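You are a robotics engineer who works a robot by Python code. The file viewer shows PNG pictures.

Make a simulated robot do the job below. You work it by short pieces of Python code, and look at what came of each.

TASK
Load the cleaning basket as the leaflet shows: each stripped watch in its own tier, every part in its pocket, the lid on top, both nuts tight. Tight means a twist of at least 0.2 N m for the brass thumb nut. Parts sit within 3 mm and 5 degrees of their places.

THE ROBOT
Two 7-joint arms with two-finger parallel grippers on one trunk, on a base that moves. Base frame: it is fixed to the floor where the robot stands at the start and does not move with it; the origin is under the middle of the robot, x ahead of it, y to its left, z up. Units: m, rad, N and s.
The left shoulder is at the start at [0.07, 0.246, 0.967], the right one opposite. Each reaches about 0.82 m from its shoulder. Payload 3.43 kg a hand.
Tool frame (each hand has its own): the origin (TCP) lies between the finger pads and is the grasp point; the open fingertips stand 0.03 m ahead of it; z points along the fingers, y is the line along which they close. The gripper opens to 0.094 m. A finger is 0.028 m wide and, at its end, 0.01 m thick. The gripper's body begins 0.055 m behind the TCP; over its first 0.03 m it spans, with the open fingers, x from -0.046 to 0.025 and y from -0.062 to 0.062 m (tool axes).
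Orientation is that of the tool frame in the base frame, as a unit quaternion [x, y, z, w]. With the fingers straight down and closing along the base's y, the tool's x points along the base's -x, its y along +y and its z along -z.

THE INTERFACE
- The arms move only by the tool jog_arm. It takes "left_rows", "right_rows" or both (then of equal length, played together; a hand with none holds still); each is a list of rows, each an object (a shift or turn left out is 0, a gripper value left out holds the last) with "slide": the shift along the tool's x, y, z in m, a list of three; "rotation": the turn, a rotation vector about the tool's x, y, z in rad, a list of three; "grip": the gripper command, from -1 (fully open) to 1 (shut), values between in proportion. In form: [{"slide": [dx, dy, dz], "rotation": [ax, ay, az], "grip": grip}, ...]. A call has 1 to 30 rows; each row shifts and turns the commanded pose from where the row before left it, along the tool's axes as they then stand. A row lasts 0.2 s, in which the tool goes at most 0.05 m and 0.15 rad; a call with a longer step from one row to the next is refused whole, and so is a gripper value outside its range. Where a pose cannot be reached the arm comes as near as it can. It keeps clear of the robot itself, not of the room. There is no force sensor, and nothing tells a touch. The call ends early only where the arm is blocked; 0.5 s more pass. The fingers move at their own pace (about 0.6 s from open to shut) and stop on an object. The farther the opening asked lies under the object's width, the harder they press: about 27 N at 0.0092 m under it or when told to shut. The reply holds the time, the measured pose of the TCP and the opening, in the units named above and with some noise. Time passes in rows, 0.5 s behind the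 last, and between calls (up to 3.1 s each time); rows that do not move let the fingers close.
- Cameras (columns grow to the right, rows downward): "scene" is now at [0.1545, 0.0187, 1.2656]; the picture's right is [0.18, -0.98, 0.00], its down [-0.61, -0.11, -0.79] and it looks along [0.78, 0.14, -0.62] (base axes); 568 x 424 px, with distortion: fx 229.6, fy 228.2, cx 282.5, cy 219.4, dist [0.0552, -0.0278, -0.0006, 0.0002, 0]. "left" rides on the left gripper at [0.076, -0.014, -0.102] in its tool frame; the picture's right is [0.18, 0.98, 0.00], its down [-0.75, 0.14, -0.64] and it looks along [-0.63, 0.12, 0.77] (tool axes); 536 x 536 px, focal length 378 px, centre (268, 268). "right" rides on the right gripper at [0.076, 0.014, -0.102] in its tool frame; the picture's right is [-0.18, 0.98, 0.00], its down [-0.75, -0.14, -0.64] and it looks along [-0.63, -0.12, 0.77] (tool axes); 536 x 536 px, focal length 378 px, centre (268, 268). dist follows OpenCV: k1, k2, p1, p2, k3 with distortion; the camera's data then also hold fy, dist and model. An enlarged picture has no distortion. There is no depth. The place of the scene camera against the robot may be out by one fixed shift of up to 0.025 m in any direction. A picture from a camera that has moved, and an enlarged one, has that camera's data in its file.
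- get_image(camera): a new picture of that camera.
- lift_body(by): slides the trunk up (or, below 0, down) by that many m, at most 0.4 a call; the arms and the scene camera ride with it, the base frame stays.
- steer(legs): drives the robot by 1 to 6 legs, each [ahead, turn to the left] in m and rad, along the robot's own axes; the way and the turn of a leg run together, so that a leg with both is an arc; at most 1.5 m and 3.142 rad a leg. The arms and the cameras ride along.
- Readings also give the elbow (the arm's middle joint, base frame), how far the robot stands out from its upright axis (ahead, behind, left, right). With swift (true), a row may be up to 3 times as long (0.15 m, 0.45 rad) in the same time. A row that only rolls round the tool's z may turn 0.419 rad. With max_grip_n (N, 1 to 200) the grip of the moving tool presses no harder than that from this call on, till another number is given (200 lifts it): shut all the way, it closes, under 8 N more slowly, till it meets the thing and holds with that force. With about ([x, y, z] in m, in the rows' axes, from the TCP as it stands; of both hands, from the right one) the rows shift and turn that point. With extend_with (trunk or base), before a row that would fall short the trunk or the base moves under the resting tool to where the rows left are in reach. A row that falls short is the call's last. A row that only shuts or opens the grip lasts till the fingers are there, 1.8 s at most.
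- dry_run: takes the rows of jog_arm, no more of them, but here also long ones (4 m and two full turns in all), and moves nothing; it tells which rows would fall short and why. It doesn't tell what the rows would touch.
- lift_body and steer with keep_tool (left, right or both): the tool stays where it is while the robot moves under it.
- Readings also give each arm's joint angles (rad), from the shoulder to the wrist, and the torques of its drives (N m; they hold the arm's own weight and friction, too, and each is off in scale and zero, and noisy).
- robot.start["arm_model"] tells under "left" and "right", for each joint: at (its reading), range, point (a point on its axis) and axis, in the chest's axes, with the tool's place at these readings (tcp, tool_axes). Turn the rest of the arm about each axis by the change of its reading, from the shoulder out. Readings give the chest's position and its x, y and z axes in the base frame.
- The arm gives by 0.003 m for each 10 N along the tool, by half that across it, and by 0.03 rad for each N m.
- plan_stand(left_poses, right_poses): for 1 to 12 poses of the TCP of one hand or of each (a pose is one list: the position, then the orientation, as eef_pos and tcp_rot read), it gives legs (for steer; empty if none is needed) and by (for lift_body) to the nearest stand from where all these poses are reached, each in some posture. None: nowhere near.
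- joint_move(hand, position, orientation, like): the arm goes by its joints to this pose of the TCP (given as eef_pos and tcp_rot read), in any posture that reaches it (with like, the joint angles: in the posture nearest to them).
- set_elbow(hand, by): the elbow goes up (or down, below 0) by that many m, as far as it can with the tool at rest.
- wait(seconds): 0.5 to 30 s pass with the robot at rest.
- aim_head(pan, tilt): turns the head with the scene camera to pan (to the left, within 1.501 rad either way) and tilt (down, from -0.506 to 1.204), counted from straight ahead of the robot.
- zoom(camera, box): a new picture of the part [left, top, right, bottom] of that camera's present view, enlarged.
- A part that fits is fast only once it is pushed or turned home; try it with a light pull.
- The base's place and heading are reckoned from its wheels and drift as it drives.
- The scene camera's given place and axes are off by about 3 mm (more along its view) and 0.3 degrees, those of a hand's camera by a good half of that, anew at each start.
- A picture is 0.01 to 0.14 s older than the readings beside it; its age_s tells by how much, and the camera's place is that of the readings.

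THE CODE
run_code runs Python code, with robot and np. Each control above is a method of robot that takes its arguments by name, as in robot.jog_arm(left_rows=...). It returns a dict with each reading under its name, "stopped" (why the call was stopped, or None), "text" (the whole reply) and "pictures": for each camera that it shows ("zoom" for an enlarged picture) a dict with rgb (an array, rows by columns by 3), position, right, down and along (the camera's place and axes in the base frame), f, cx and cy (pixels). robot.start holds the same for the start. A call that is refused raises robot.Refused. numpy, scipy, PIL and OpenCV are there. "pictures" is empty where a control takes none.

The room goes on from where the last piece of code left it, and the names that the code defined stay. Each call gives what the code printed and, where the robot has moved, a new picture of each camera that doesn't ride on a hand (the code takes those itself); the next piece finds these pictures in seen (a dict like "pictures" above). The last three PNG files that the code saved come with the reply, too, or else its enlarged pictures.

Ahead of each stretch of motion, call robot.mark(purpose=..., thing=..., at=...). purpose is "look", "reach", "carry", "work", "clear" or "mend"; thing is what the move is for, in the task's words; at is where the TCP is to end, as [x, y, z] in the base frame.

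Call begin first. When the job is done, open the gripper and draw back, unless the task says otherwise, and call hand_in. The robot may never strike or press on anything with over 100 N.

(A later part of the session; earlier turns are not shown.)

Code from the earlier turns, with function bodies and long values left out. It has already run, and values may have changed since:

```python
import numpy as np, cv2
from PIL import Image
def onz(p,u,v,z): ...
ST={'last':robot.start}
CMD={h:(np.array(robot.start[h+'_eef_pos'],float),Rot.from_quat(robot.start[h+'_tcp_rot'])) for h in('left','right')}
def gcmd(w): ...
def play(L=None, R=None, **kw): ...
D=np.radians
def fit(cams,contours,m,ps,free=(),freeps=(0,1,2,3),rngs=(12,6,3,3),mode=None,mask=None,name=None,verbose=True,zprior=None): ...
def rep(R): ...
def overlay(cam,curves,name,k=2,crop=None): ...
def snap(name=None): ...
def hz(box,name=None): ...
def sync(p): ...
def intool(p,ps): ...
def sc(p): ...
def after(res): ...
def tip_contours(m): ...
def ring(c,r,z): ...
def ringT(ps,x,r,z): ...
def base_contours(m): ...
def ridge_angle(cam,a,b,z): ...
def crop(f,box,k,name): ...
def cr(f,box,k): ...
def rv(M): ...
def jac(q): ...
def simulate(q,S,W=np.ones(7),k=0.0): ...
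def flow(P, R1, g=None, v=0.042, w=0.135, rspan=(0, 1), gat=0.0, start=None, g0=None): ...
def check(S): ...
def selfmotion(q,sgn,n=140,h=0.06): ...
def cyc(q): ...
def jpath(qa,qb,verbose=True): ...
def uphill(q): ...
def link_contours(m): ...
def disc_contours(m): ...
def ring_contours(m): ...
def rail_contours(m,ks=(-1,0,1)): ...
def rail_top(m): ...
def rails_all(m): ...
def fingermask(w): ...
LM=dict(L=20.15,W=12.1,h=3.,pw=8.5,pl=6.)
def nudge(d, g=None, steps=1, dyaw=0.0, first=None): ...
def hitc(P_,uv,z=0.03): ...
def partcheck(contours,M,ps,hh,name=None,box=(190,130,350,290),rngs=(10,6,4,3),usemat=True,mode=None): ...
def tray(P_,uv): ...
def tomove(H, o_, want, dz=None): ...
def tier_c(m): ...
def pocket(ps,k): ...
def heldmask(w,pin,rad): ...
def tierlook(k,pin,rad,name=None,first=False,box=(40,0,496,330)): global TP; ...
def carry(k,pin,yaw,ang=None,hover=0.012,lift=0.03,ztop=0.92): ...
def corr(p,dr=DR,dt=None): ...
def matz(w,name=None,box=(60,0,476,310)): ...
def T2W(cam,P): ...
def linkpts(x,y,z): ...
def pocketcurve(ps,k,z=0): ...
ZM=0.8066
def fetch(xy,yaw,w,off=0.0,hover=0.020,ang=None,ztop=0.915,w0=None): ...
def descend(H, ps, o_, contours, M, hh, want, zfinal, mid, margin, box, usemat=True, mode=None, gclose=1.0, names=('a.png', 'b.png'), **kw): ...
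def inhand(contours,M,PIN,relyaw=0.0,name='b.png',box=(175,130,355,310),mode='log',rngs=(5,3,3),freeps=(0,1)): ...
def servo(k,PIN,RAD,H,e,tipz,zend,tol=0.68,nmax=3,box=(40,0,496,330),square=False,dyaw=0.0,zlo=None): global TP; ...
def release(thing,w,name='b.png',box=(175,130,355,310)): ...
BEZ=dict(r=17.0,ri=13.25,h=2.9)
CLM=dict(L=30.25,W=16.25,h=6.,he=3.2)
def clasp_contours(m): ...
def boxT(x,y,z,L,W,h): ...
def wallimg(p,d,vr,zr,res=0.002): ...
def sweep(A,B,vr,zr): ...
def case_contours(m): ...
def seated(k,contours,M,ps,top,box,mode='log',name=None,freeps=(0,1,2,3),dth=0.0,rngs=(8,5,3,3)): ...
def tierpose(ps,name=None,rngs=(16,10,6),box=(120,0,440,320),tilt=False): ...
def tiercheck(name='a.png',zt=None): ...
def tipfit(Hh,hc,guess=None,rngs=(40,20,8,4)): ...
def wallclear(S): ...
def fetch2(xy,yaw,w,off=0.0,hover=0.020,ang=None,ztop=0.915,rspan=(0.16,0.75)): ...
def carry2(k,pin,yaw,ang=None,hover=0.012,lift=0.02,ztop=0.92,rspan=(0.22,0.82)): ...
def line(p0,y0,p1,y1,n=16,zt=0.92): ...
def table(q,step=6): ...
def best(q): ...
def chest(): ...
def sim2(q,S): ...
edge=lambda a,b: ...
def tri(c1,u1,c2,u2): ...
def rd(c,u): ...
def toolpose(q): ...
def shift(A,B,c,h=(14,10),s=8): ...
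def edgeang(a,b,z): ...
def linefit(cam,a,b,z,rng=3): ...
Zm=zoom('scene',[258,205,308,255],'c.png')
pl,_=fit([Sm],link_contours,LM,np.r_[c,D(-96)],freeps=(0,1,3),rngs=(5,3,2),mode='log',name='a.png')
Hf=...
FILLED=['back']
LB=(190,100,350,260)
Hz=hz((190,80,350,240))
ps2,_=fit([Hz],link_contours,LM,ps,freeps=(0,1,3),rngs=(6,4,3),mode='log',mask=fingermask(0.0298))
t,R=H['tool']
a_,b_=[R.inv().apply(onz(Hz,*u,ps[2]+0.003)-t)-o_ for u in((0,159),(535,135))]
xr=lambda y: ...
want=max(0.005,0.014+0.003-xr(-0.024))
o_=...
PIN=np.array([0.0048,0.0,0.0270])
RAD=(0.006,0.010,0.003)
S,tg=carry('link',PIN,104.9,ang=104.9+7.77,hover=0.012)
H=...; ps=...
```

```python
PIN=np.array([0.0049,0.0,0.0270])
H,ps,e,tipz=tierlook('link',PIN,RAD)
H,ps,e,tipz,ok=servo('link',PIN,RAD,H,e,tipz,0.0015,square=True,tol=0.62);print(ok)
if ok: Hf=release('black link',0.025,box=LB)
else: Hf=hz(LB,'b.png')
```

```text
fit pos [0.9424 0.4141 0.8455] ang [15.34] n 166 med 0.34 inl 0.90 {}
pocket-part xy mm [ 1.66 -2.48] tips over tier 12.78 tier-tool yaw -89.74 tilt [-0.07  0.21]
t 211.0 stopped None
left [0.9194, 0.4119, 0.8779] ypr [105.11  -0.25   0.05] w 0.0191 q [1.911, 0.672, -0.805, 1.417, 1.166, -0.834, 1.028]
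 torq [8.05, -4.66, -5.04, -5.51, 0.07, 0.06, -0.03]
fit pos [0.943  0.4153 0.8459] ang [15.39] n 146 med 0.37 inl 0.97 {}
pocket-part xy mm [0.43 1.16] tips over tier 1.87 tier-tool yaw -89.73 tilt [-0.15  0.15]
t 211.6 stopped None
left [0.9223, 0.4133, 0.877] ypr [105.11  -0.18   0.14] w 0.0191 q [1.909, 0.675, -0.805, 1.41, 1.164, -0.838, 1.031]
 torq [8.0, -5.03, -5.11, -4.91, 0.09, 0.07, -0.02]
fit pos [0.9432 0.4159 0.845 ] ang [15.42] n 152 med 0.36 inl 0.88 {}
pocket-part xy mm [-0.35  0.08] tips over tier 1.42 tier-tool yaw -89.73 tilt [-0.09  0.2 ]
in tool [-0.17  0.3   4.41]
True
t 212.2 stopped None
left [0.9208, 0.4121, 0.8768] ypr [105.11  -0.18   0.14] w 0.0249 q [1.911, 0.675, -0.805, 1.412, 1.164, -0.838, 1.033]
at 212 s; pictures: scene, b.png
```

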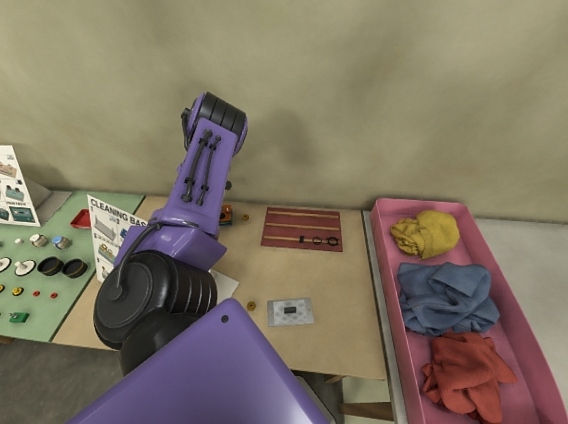

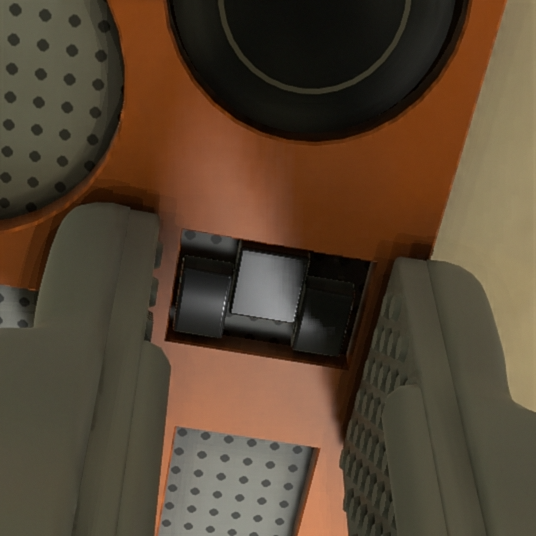

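```python
FILLED.append('link')
xy=np.array([0.9093,0.0027])
sync(Hf);S,tg=fetch(xy,96,0.043,off=0.0,hover=0.022);print(tg,wallclear(S))
if check(S) and wallclear(S)>0.01:
    robot.mark(purpose='reach',thing='black bezel',at=[float(tg[0]),float(tg[1]),0.8435])
    after(play(S))
    H,ps,o_=partcheck(ring_contours,BEZ,np.r_[xy,ZM+0.009,0],0.009,'a.png',box=(180,100,360,280),rngs=(16,10,6,3),mode='log')
    Hw=snap('b.png')
```

```text
[0.9093 0.0027 0.8586] 0.0575
sim q [ 1.834 -0.189 -0.493  1.473  1.176 -0.751  1.699] min clear 0.211 elbow [ 0.694 -0.009  1.306] rows 13
every row is in reach
t 215.5 stopped None
left [0.9069, 0.0033, 0.8612] ypr [96.    0.41 -0.06] w 0.0429 q [1.854, -0.194, -0.49, 1.501, 1.189, -0.744, 1.677]
 torq [14.37, 0.16, -5.62, -4.97, 0.0, -0.06, 0.01] elbow [0.6918, -0.0099, 1.3102] leaflet clear [0.25 0.26 0.33 0.32 0.35 0.36]
fit pos [0.9644 0.069  0.813 ] ang [5.8] n 211 med 0.30 inl 0.88 {}
fit pos [0.9087 0.0041 0.816 ] ang [0.] n 88 med 0.98 inl 0.52 {}
in tool mm [-1.77 -1.95 45.94] rel yaw -96.15 tool [0.9069 0.0023 0.8619] [96.15  0.2   0.  ]
at 215 s; pictures: scene, a.png, b.png
```

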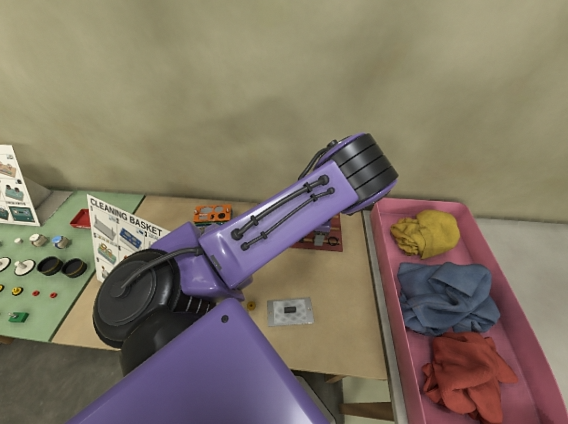

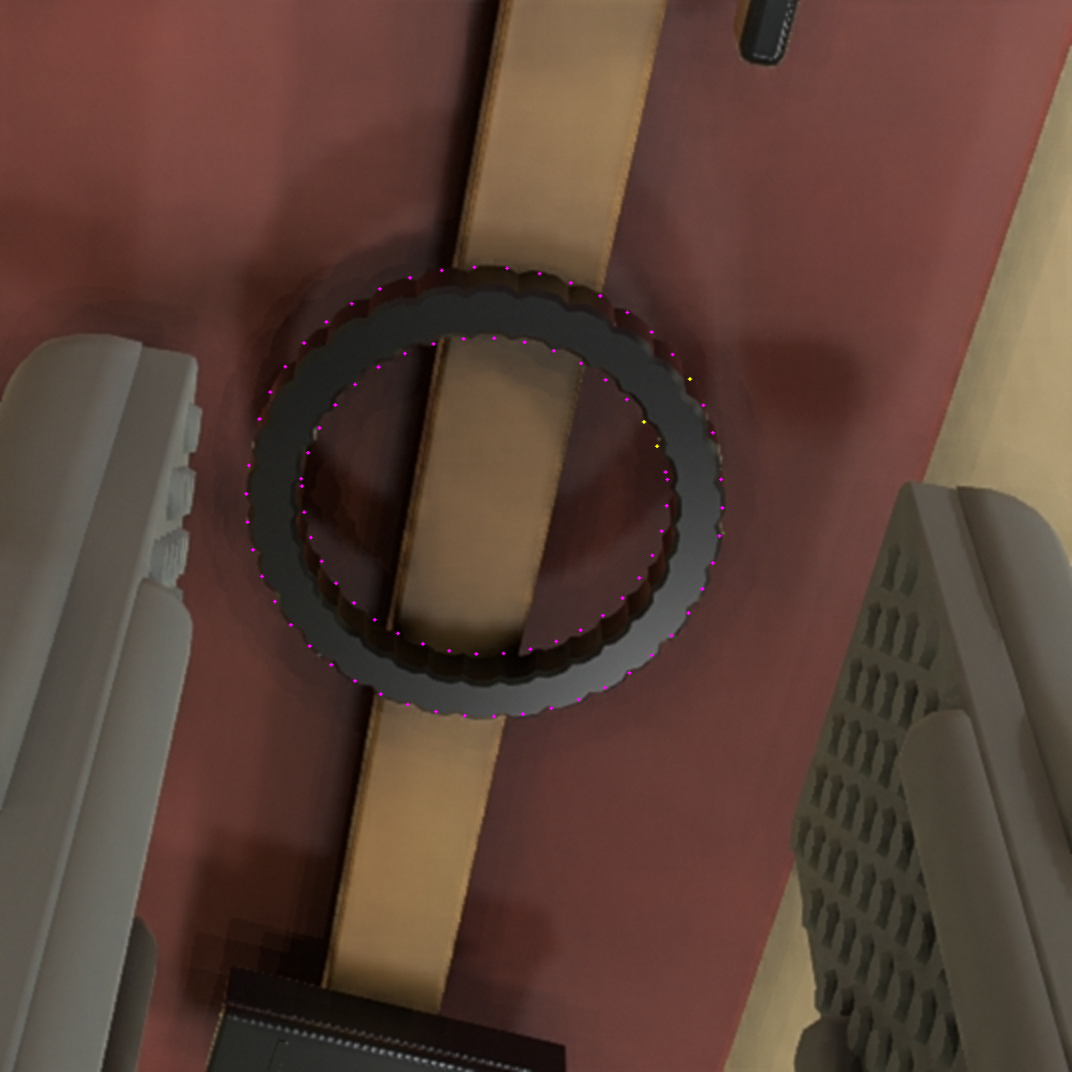

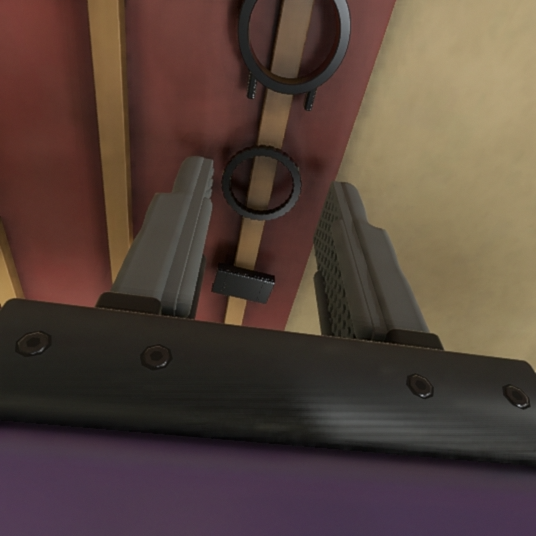

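```python
H,ps,o_,ok=descend(H,ps,o_,ring_contours,BEZ,0.009,(-0.001,0),0.0272,None,0.002,(175,130,355,310),mode='log');print(ok,ST['last']['left_width'])
```

```text
t 216.5 stopped None
left [0.9095, 0.002, 0.8413] ypr [96.    0.32  0.02] w 0.0429 q [1.796, -0.175, -0.487, 1.443, 1.182, -0.73, 1.686]
 torq [14.32, 0.3, -4.71, -5.04, 0.09, 0.11, -0.02]
fit pos [0.9656 0.069  0.8117] ang [5.63] n 197 med 0.31 inl 0.84 {}
fit pos [0.9095 0.004  0.8147] ang [-0.04] n 82 med 1.23 inl 0.41 {}
in tool mm [-2.68  0.31 26.65] rel yaw -95.99 tool [0.9102 0.0015 0.8414] [95.95  0.18  0.1 ]
t 217.2 stopped None
left [0.9094, 0.002, 0.8411] ypr [96.    0.41 -0.06] w 0.0326 q [1.794, -0.175, -0.485, 1.443, 1.182, -0.728, 1.686]
fit pos [0.9655 0.069  0.8118] ang [5.6] n 218 med 0.36 inl 0.90 {}
fit pos [0.9097 0.0043 0.8148] ang [-0.03] n 71 med 1.20 inl 0.45 {}
in tool mm [-2.85  0.09 26.36] rel yaw -96.00 tool [0.9101 0.0015 0.8412] [95.97  0.21  0.09]
True 0.0326
at 217 s; pictures: scene, a.png, b.png
```

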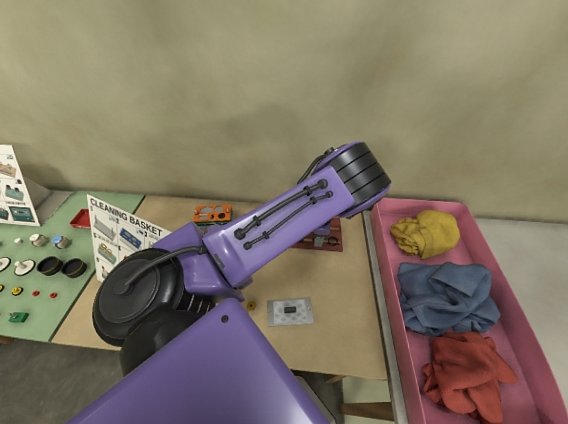

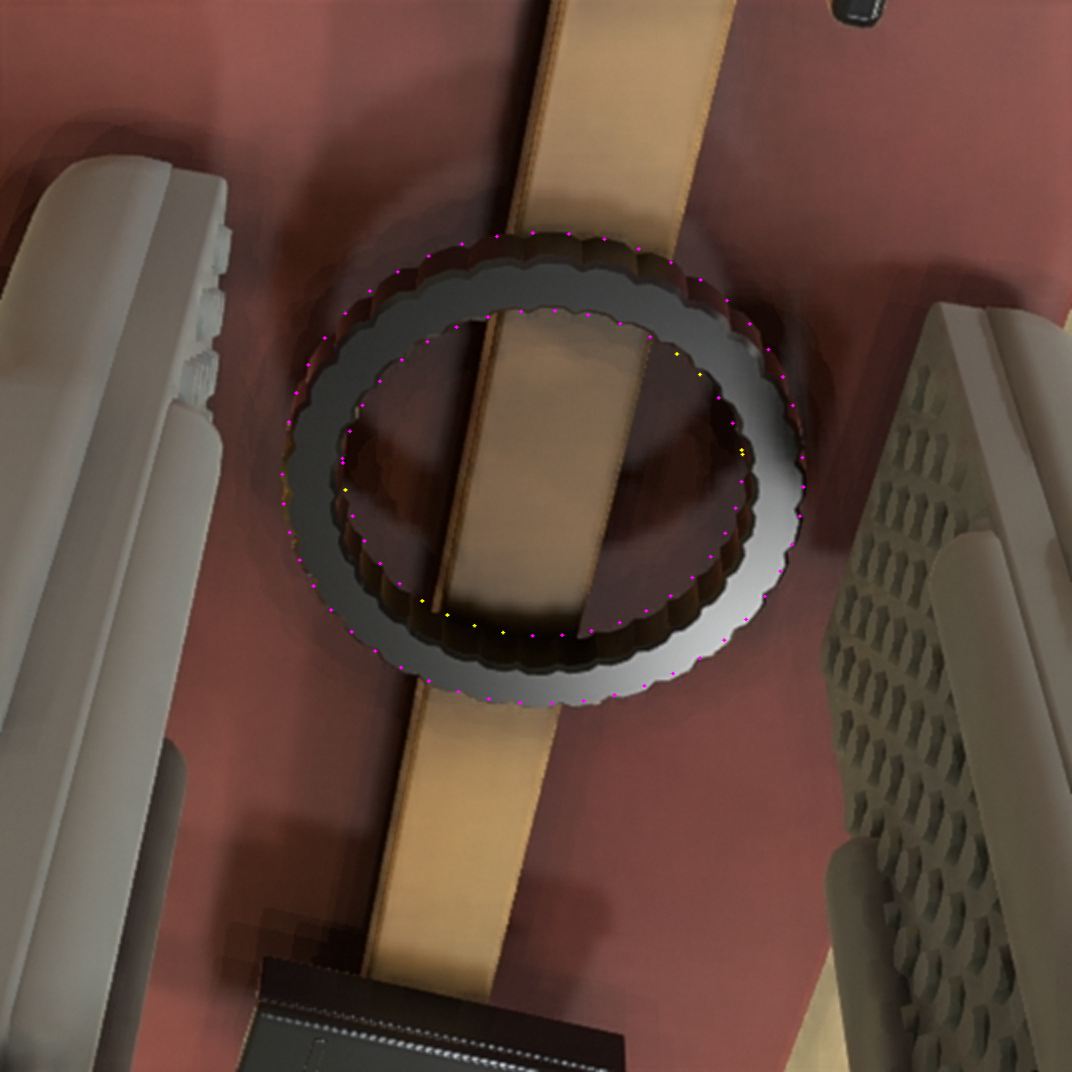

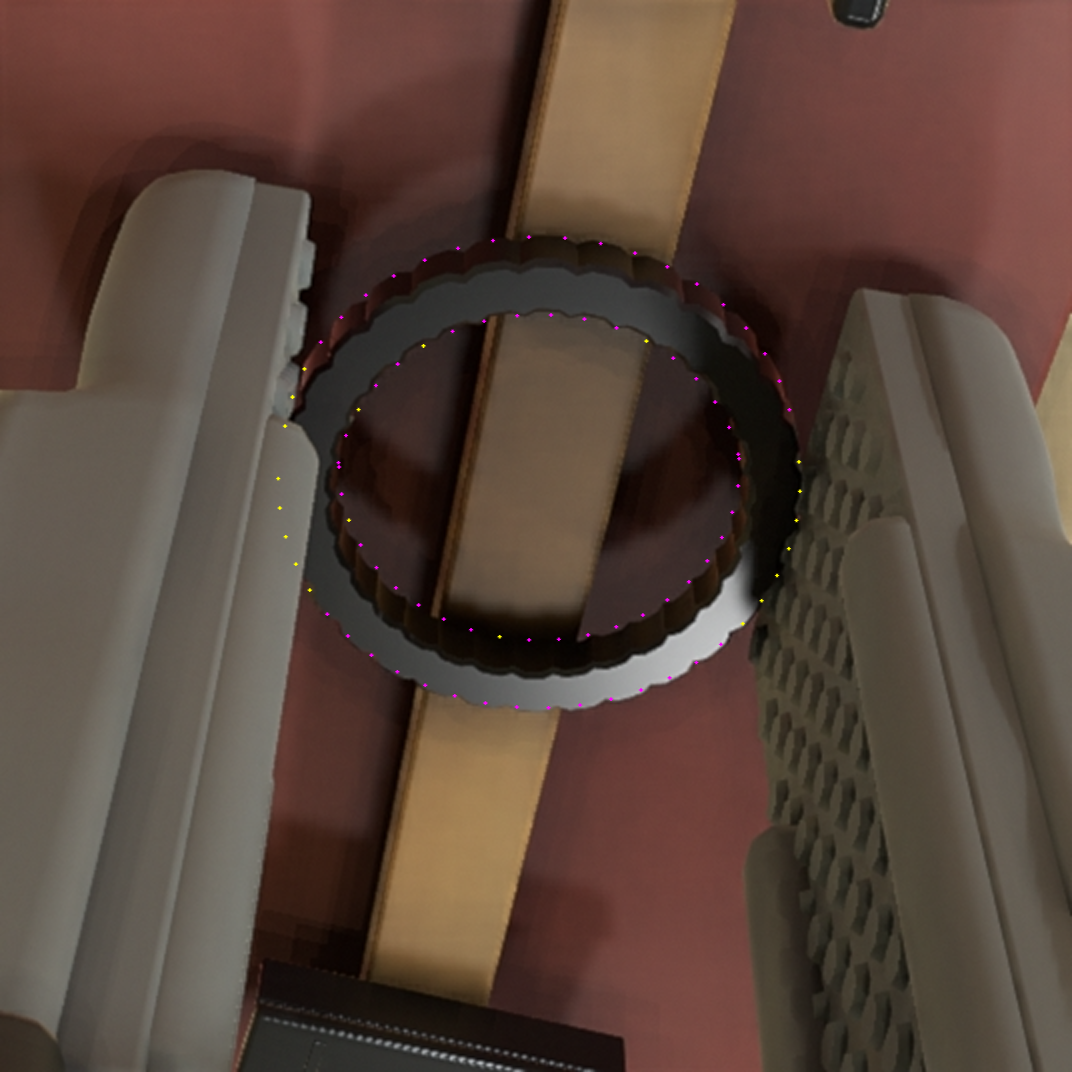

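```python
PIN=np.array([-0.0028,0.0001,0.0264]);RAD=(0.017,0.017,0.004)
sync(H);S,tg=carry('bezel',PIN,104,hover=0.012);print(tg,wallclear(S))
if check(S) and wallclear(S)>0.006:
    robot.mark(purpose='carry',thing='black bezel',at=[float(tg[0]),float(tg[1]),0.8775])
    after(play(S))
    PIN2,_=inhand(ring_contours,BEZ,PIN)
    H,ps,e,tipz=tierlook('bezel',PIN,RAD,'a.png');TP=ps
```

```text
[0.9653 0.3962 0.8871] 0.0172
sim q [ 1.851  0.653 -0.785  1.251  1.134 -0.945  1.201] min clear 0.212 elbow [0.782 0.217 1.294] rows 13
every row is in reach
t 220.4 stopped None
left [0.9639, 0.398, 0.8875] ypr [103.9    0.04  -0.32] w 0.0326 q [1.869, 0.656, -0.785, 1.269, 1.124, -0.929, 1.187]
 torq [8.91, -4.2, -4.99, -6.41, 0.06, 0.09, 0.03] elbow [0.7788, 0.2177, 1.3007] leaflet clear [0.22 0.21 0.25 0.24 0.26 0.27]
fit pos [0.9651 0.3992 0.8602] ang [104.09] n 72 med 1.26 inl 0.44 {}
in hand [-2.92  0.21 26.4 ] rel yaw 0.00
fit pos [0.9443 0.4137 0.8454] ang [15.71] n 95 med 0.18 inl 0.85 {}
pocket-part xy mm [ 0.46 -2.17] tips over tier 11.14 tier-tool yaw -88.38 tilt [ 0.12 -0.38]
at 220 s; pictures: scene, b.png, a.png
```

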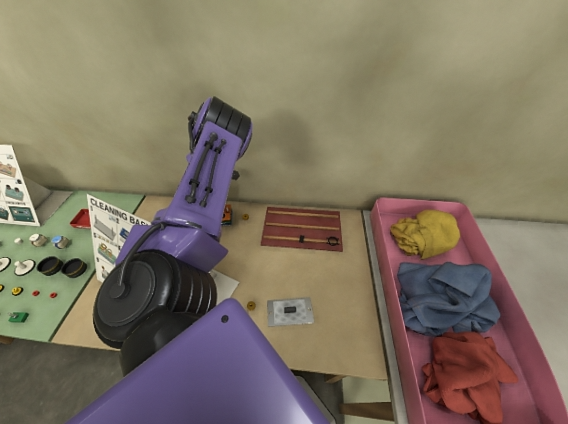

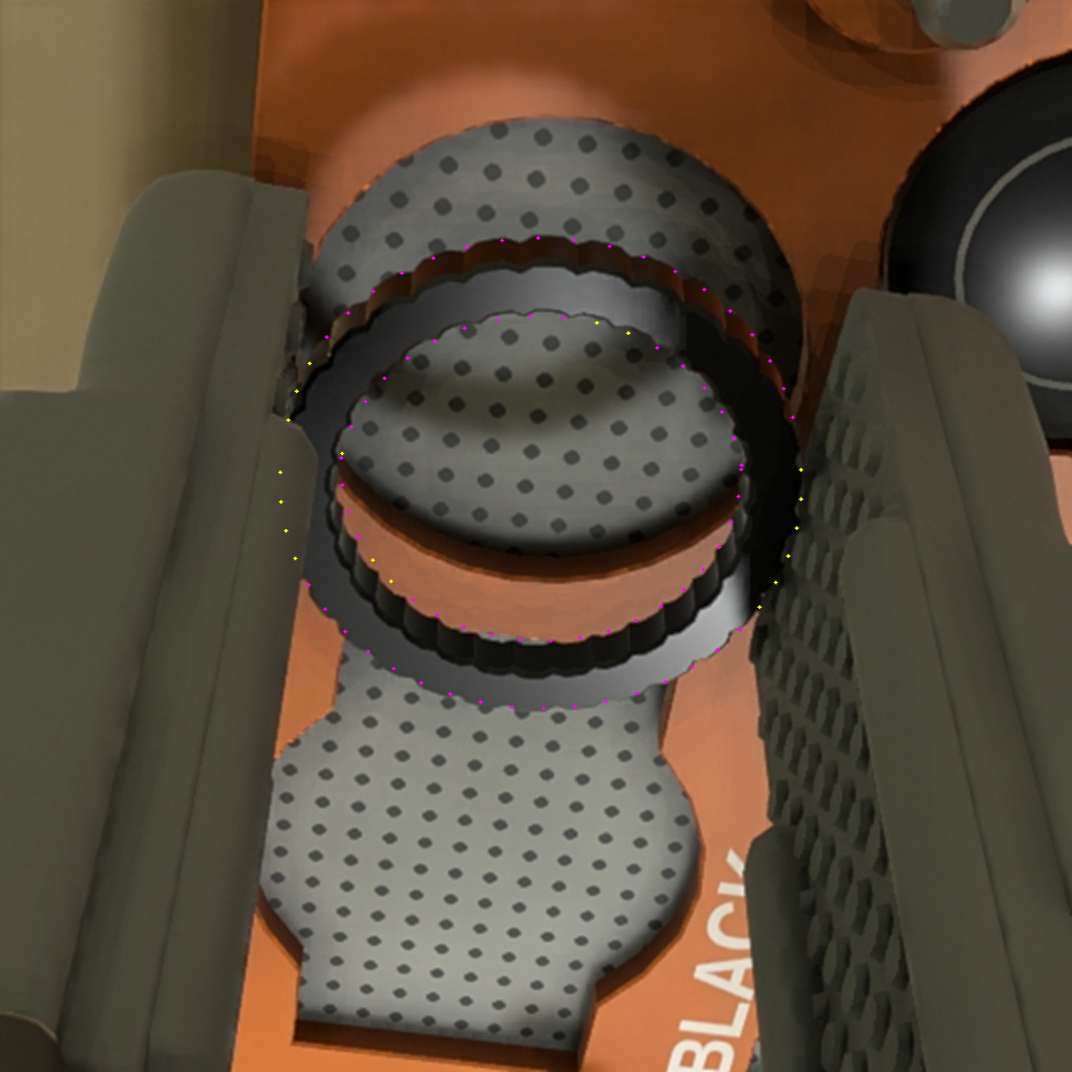

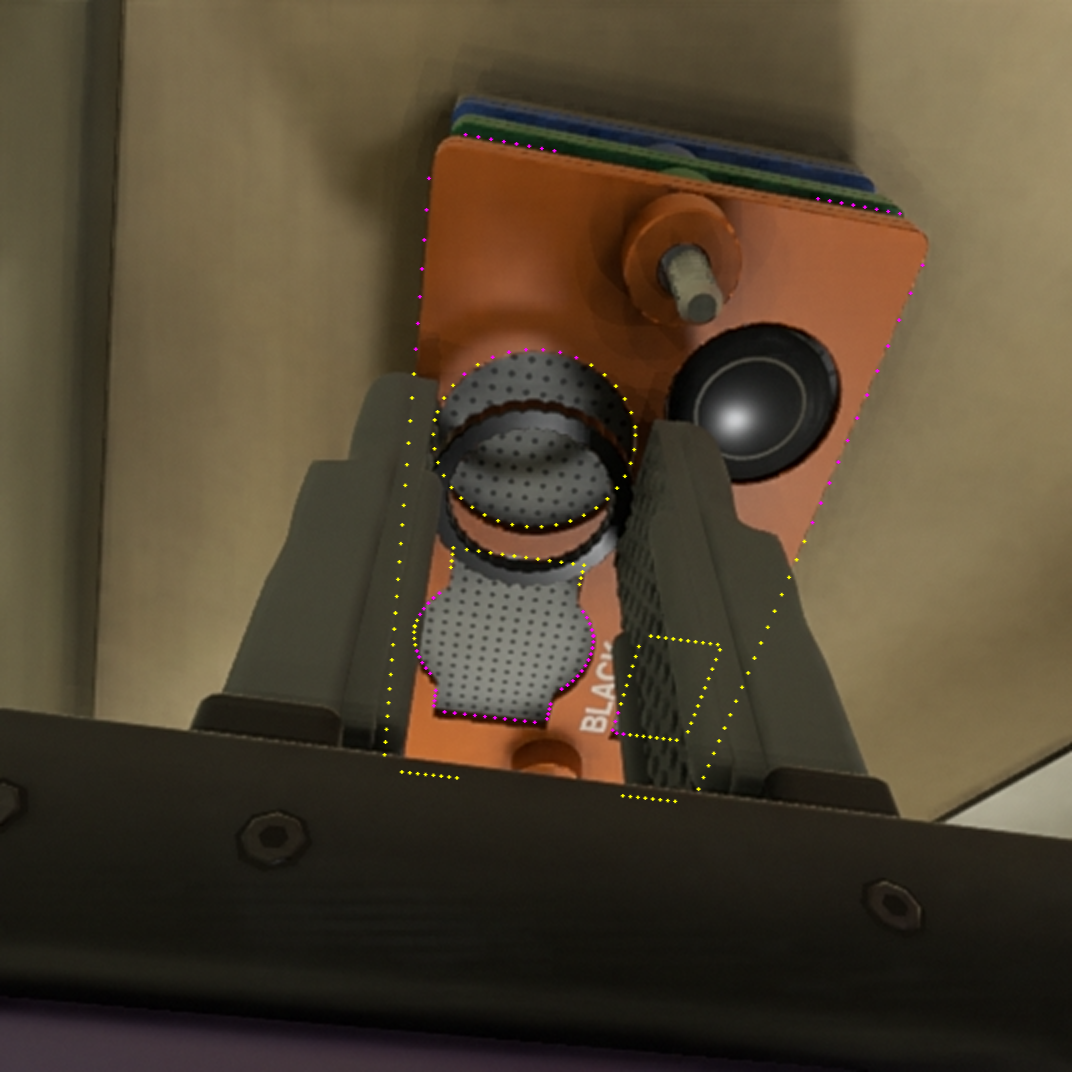

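```python
H,ps,e,tipz,ok=servo('bezel',PIN,RAD,H,e,tipz,0.0018,tol=0.62);print(ok)
Hf=hz((175,130,355,310));overlay(Hf,[pocketcurve(ps,'bezel')],'a.png')
if ok: Hf=release('black bezel',0.039)
```

```text
t 221.3 stopped None
left [0.9652, 0.3942, 0.878] ypr [103.9    0.04  -0.32] w 0.0326 q [1.841, 0.661, -0.759, 1.251, 1.124, -0.916, 1.19]
 torq [8.7, -3.78, -4.74, -6.41, 0.03, 0.04, -0.01]
fit pos [0.9435 0.4136 0.8475] ang [15.52] n 87 med 0.22 inl 0.95 {}
pocket-part xy mm [-0.37  0.28] tips over tier 1.69 tier-tool yaw -88.43 tilt [ 0.02 -0.18]
in tool [-0.36  0.31  5.29]
True
t 221.9 stopped None
left [0.9653, 0.3942, 0.8777] ypr [103.9    0.04  -0.32] w 0.039 q [1.84, 0.663, -0.759, 1.25, 1.124, -0.916, 1.19]
at 222 s; pictures: scene, a.png, b.png
```

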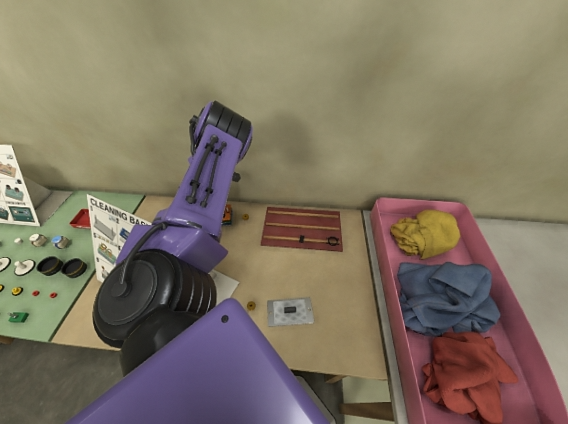

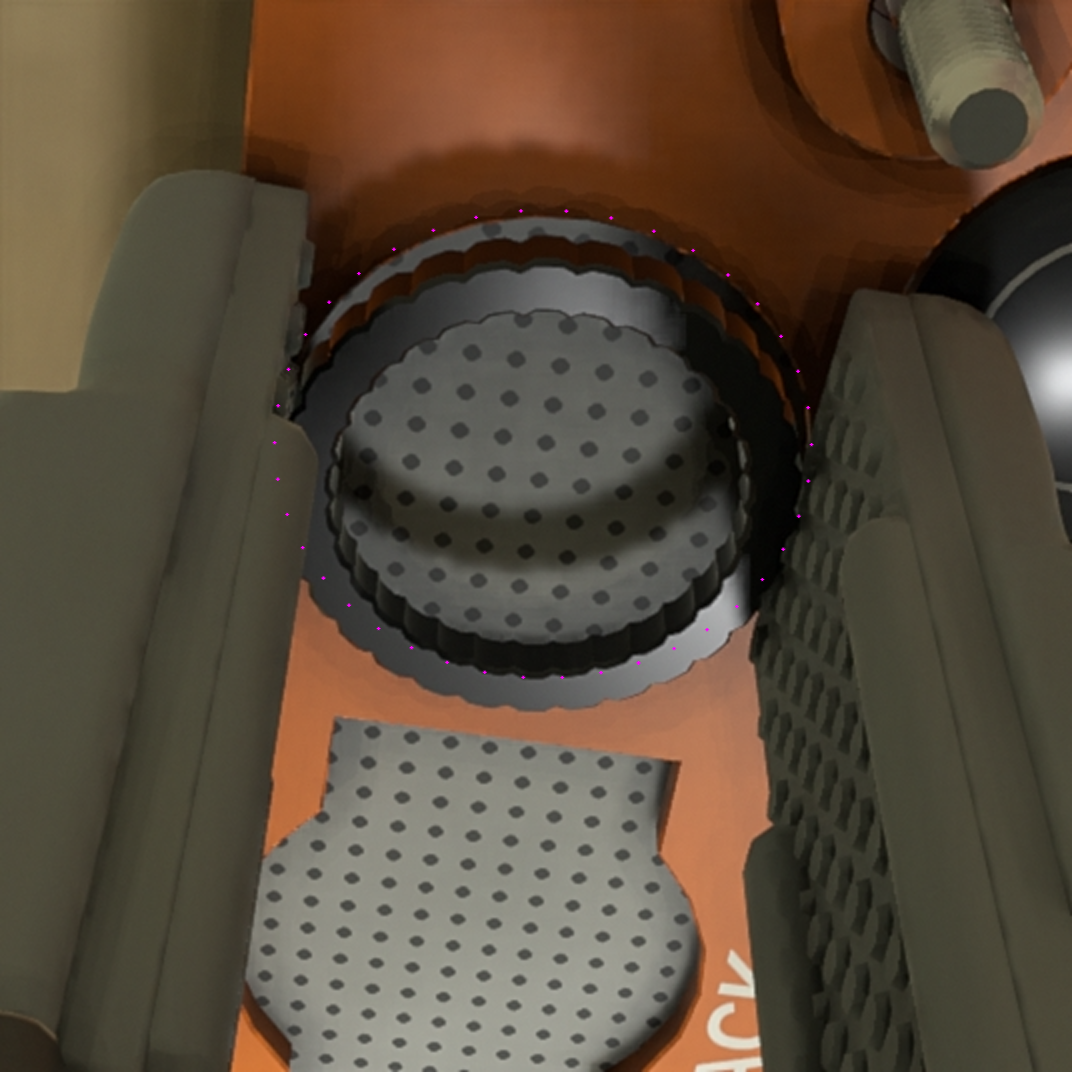

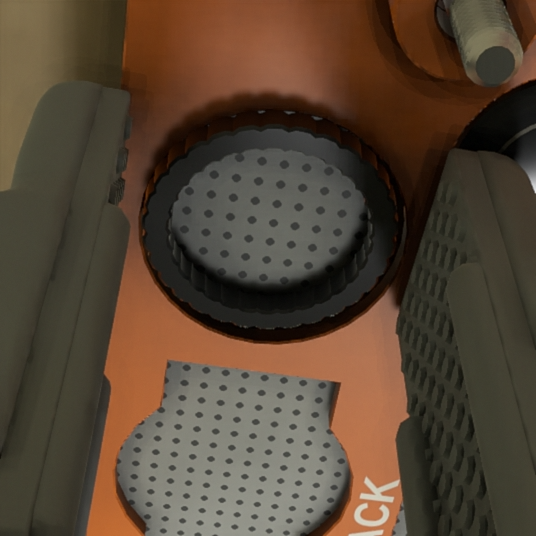

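```python
H,ps,e,tipz=tierlook('bezel',PIN,RAD)
seated('bezel',ring_contours,BEZ,ps,0.0015,(195,130,345,280),name='a.png',freeps=(0,1,2,4,5))
Hq=hz((205,140,335,270),'b.png')
Image.fromarray((255*(Hq['rgb']/255.)**0.55).astype(np.uint8)).resize((1072,1072),Image.BICUBIC).save('b.png')
```

```text
fit pos [0.9435 0.4137 0.8474] ang [15.56] n 96 med 0.26 inl 0.97 {}
pocket-part xy mm [-0.46  0.33] tips over tier 1.39 tier-tool yaw -88.39 tilt [ 0.02 -0.18]
fit pos [0.9655 0.3955 0.8515] ang [15.55 -1.36 -2.17] n 77 med 0.57 inl 0.60 {}
bezel offset in tier mm [1.41 0.31 4.04] turn -0.0 tilt [-1.4 -2.2]
at 222 s; pictures: a.png, b.png
```

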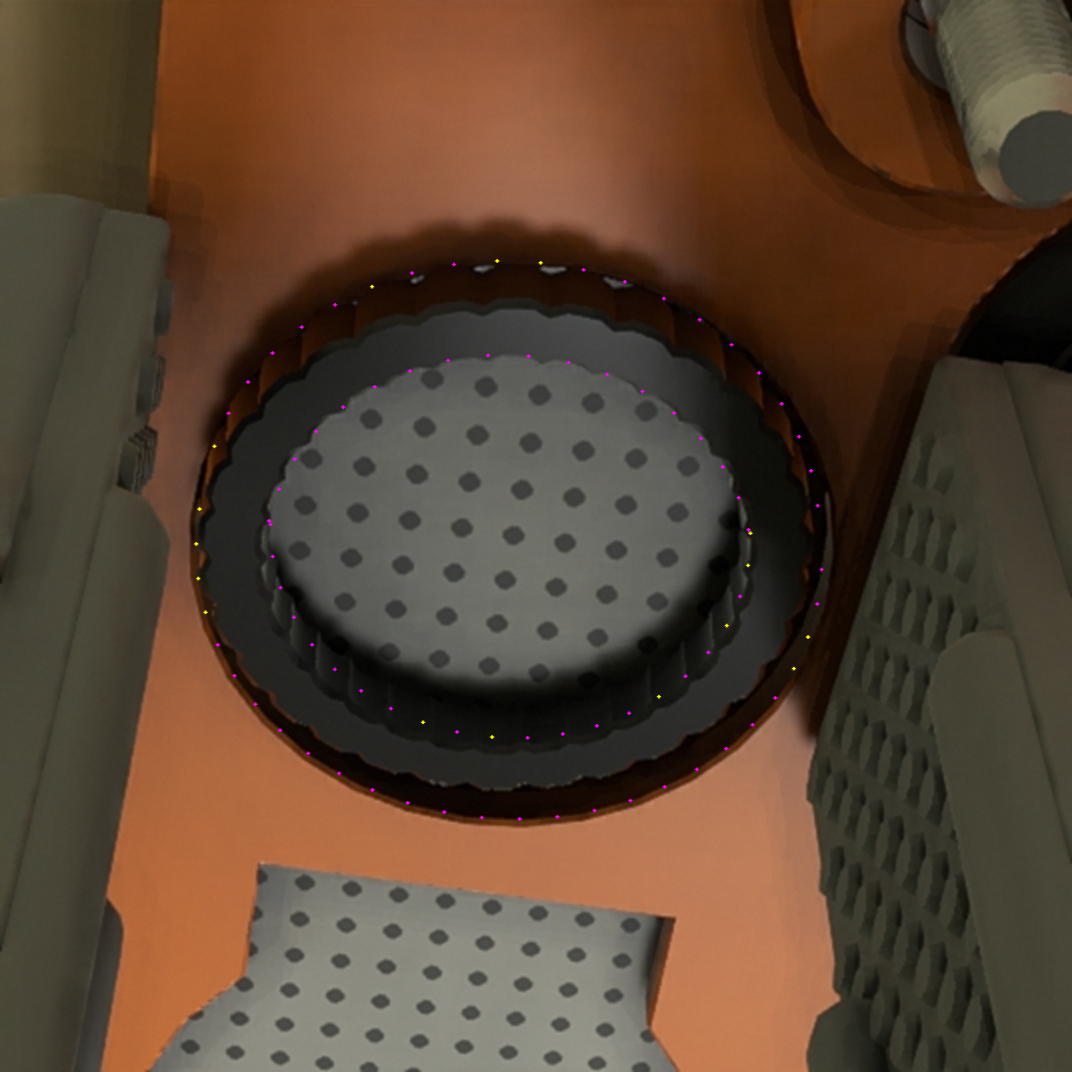

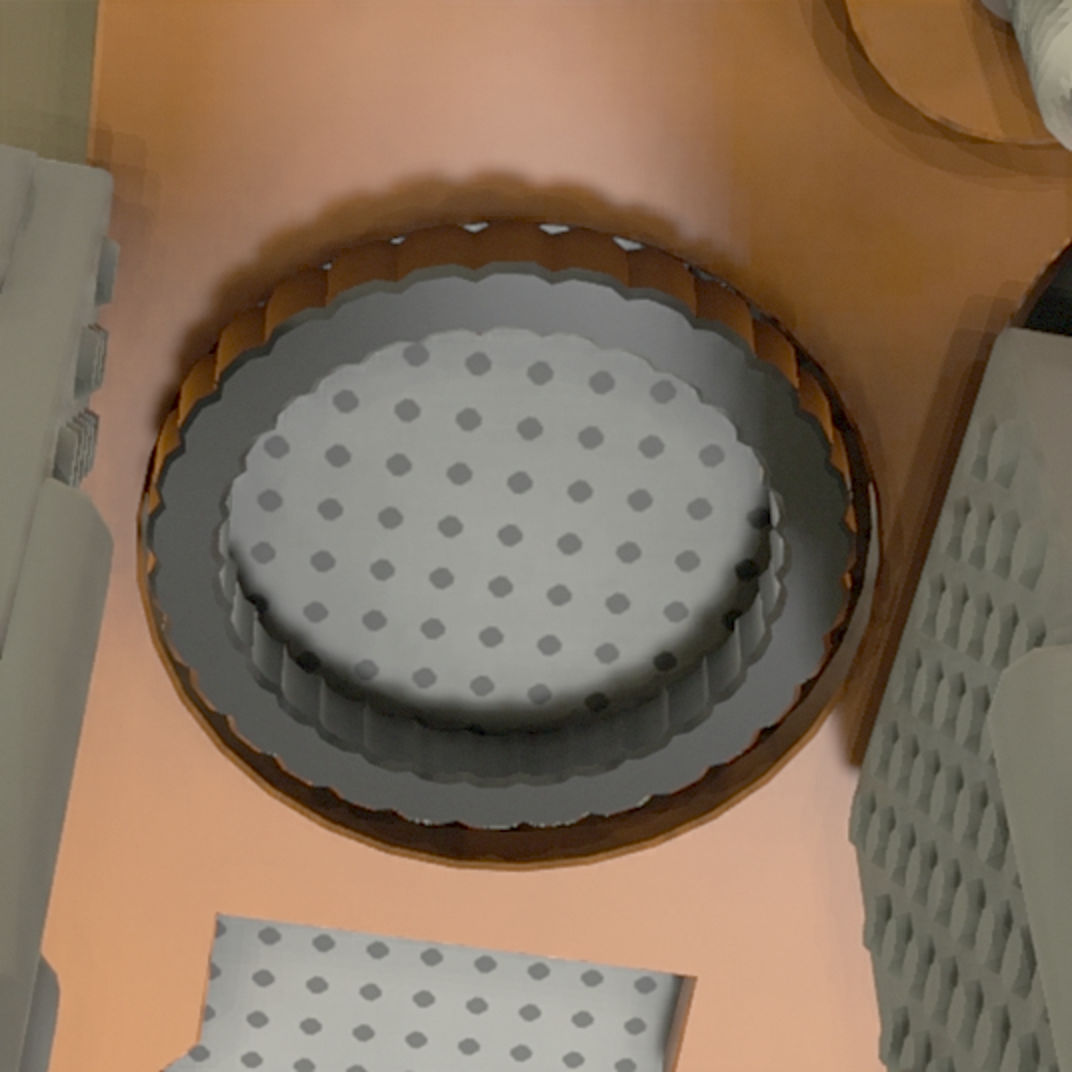

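```python
robot.mark(purpose='mend',thing='black bezel',at=[float(x) for x in H['tool'][0]+H['tool'][1].apply([-0.0011,0.0004,0])])
sync(H);p,R=CMD['left']
S=[(p+[0,0,-0.0004],R,None),(p+[0,0,-0.0004],R,gcmd(0.029)),(p+[0,0,-0.0004],R,gcmd(0.029))]
after(play(S))
H,ps,e,tipz=tierlook('bezel',PIN,RAD)
Hq=hz((195,130,345,280));Image.fromarray((255*(Hq['rgb']/255.)**0.6).astype(np.uint8)).resize((1072,1072),Image.BICUBIC).save('b.png')
```

```text
t 222.8 stopped None
left [0.9636, 0.3939, 0.878] ypr [103.9    0.04  -0.32] w 0.0322 q [1.838, 0.663, -0.757, 1.248, 1.124, -0.918, 1.192]
 torq [9.08, -3.97, -5.09, -5.96, 0.07, 0.02, -0.01] elbow [0.7812, 0.2203, 1.2905] leaflet clear [0.22 0.21 0.24 0.23 0.26 0.27]
fit pos [0.9433 0.4139 0.8471] ang [15.5] n 86 med 0.18 inl 0.91 {}
pocket-part xy mm [-0.58  0.24] tips over tier 1.15 tier-tool yaw -88.43 tilt [ 0.11 -0.16]
at 223 s; pictures: scene, b.png
```

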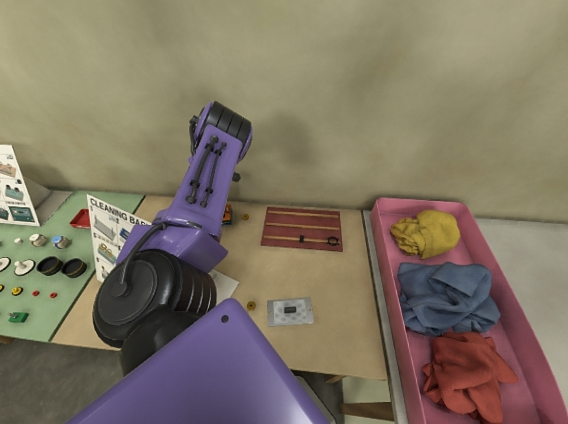

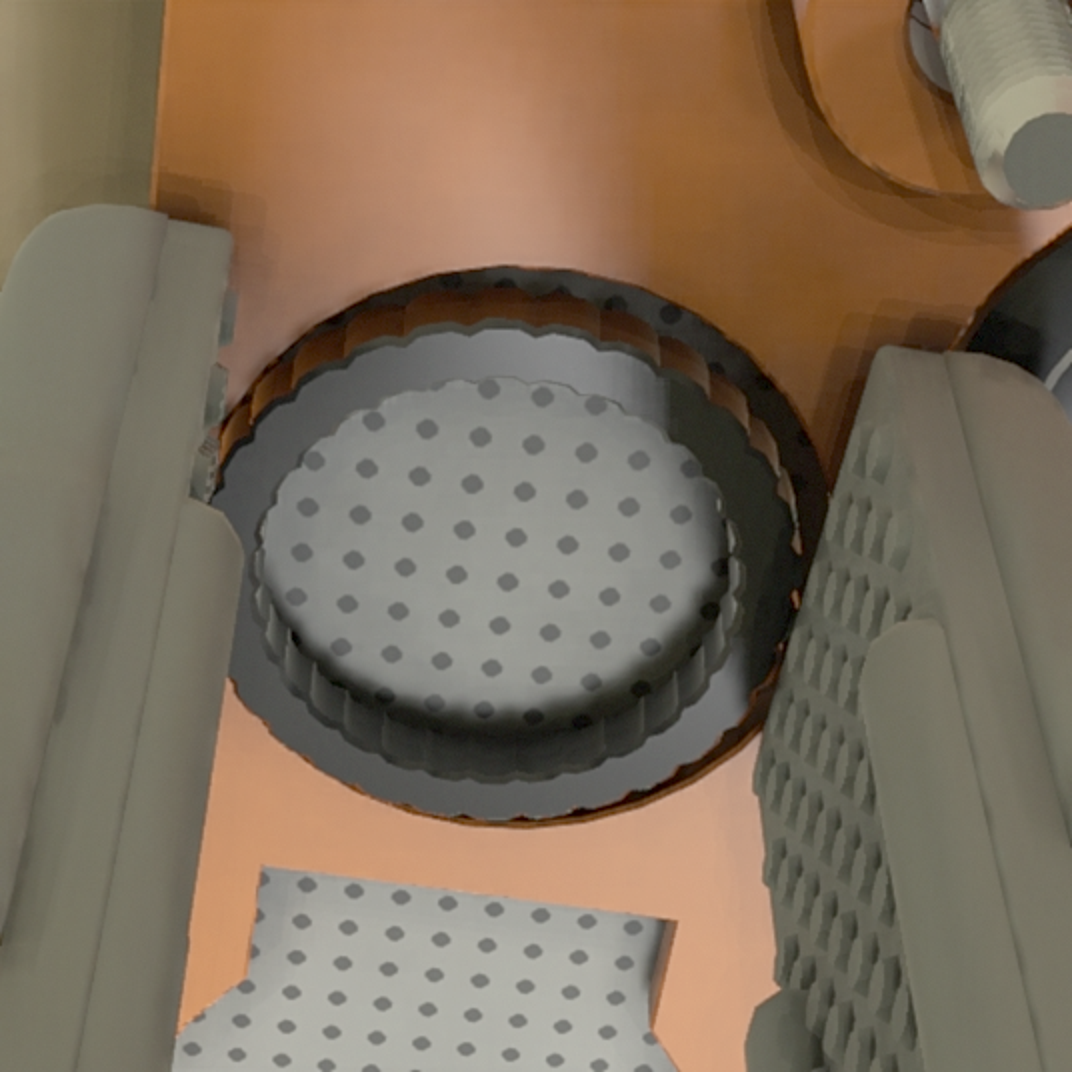

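```python
Hf=release('black bezel',0.039)
H,ps,e,tipz=tierlook('bezel',PIN,RAD)
Hq=hz((195,130,345,280));Image.fromarray((255*(Hq['rgb']/255.)**0.6).astype(np.uint8)).resize((1072,1072),Image.BICUBIC).save('b.png')
seated('bezel',ring_contours,BEZ,ps,0.0006,(195,130,345,280),freeps=(0,1,2,4,5),rngs=(5,3))
```

```text
t 223.4 stopped None
left [0.9638, 0.3939, 0.8778] ypr [103.9    0.11  -0.23] w 0.0392 q [1.838, 0.663, -0.757, 1.246, 1.124, -0.918, 1.192]
fit pos [0.9433 0.4139 0.847 ] ang [15.51] n 97 med 0.20 inl 0.97 {}
pocket-part xy mm [-0.76  0.26] tips over tier 0.97 tier-tool yaw -88.42 tilt [ 0.12 -0.15]
fit pos [0.9646 0.398  0.8466] ang [15.46  0.52 -0.07] n 65 med 0.73 inl 0.52 {}
bezel offset in tier mm [-0.93  0.28 -0.47] turn -0.0 tilt [ 0.5 -0.1]
at 223 s; pictures: scene, b.png
```

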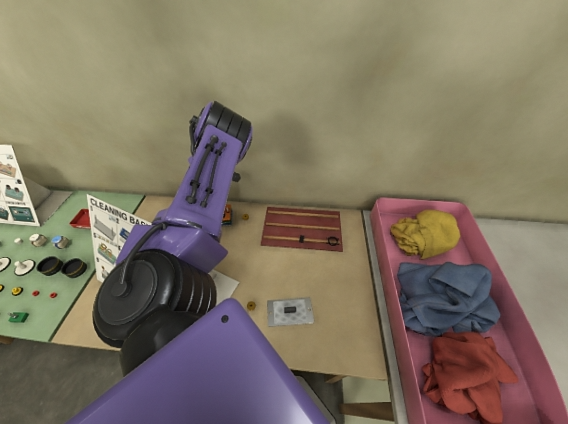

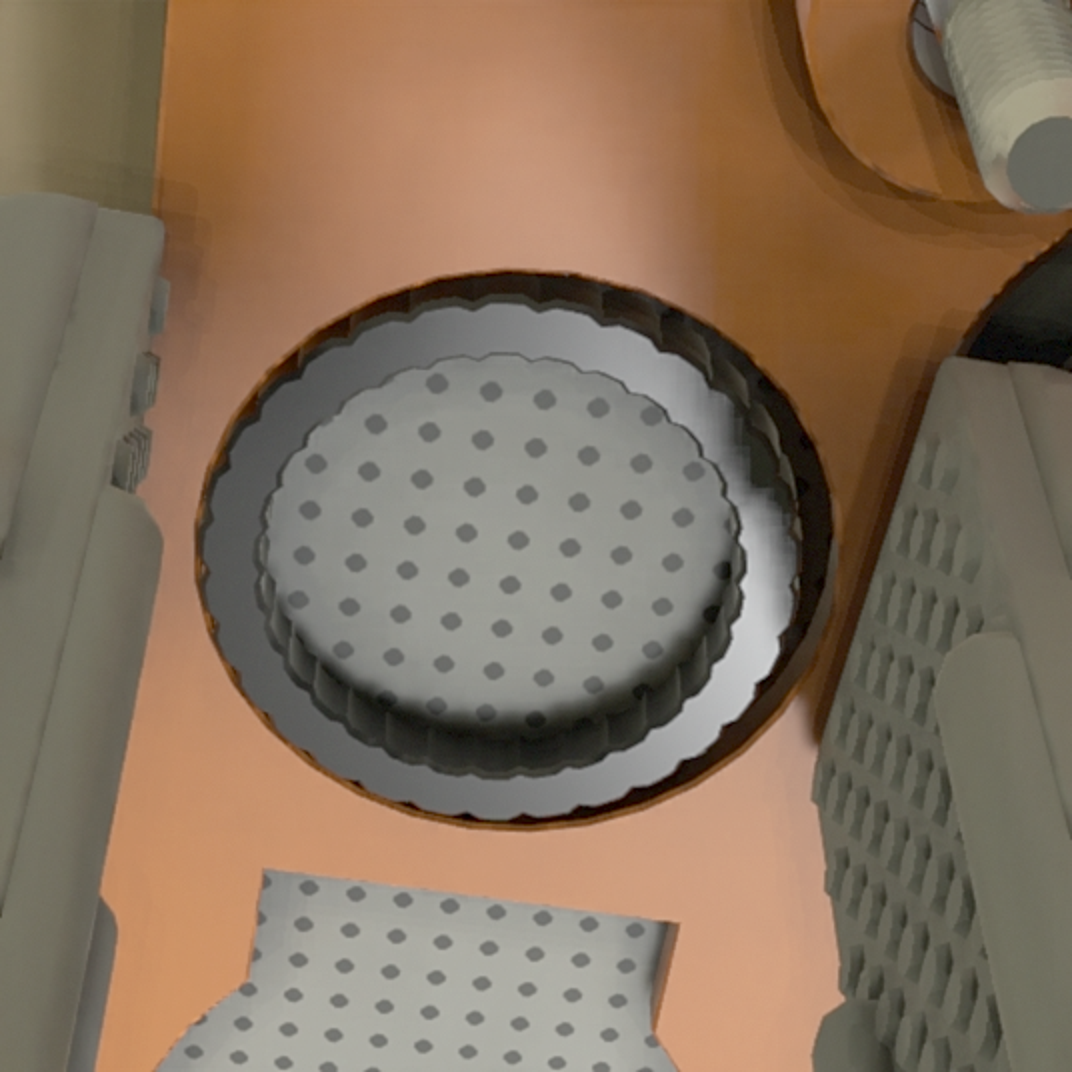

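```python
FILLED.append('bezel')
TP=np.array([0.9403,0.4142,0.8455,D(14.93)])
psc,m=fit([sc(Zm)],clasp_contours,CLM,np.r_[0.9031,0.0594,0.8186,D(90)],freeps=(0,1,3),rngs=(8,5,3),mode='log')
psc2,m=fit([Hw],clasp_contours,CLM,np.r_[0.9031,0.0604,0.819,D(90)],freeps=(0,1,3),rngs=(8,5,3),mode='log')
xy=(psc[:2]+psc2[:2])/2;yw=np.degrees(psc[3]+psc2[3])/2-90;print(xy,yw)
sync(Hf);S,tg=fetch(xy,yw,0.026,off=0.0,hover=0.025)
if check(S) and wallclear(S)>0.005 and abs(yw)<8:
    robot.mark(purpose='reach',thing='black clasp',at=[float(tg[0]),float(tg[1]),0.8445])
    after(play(S))
    H,ps,o_=partcheck(clasp_contours,CLM,np.r_[xy,ZM+0.012,D(yw+90)],0.012,'a.png',box=(180,100,360,280),rngs=(16,10,6,3),mode='log')
    Hw=snap('b.png')
else: print(wallclear(S))
```

```text
fit pos [0.9039 0.06   0.8186] ang [89.67] n 47 med 0.19 inl 0.66 {}
fit pos [0.9021 0.0605 0.819 ] ang [88.13] n 59 med 0.45 inl 0.92 {}
[0.903  0.0602] -1.098911719001734
sim q [ 1.977  0.09  -0.323  1.614  0.761 -0.526 -0.015] min clear 0.216 elbow [0.734 0.056 1.342] rows 18
every row is in reach
t 227.7 stopped None
left [0.9029, 0.0607, 0.8619] ypr [-0.92  0.    0.  ] w 0.0265 q [1.977, 0.073, -0.339, 1.623, 0.808, -0.534, -0.042]
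 torq [13.82, -1.08, -2.4, -4.44, -0.02, 0.05, 0.0] elbow [0.7309, 0.0538, 1.3408] leaflet clear [0.25 0.25 0.31 0.28 0.31 0.27]
fit pos [0.9642 0.069  0.8128] ang [5.55] n 247 med 0.26 inl 1.00 {}
fit pos [0.9033 0.0599 0.8188] ang [89.34] n 47 med 0.12 inl 0.66 {}
in tool mm [-1.94 -0.87 42.72] rel yaw 90.27 tool [0.9013 0.0607 0.8616] [-0.93 -0.11  0.1 ]
at 228 s; pictures: scene, a.png, b.png
```

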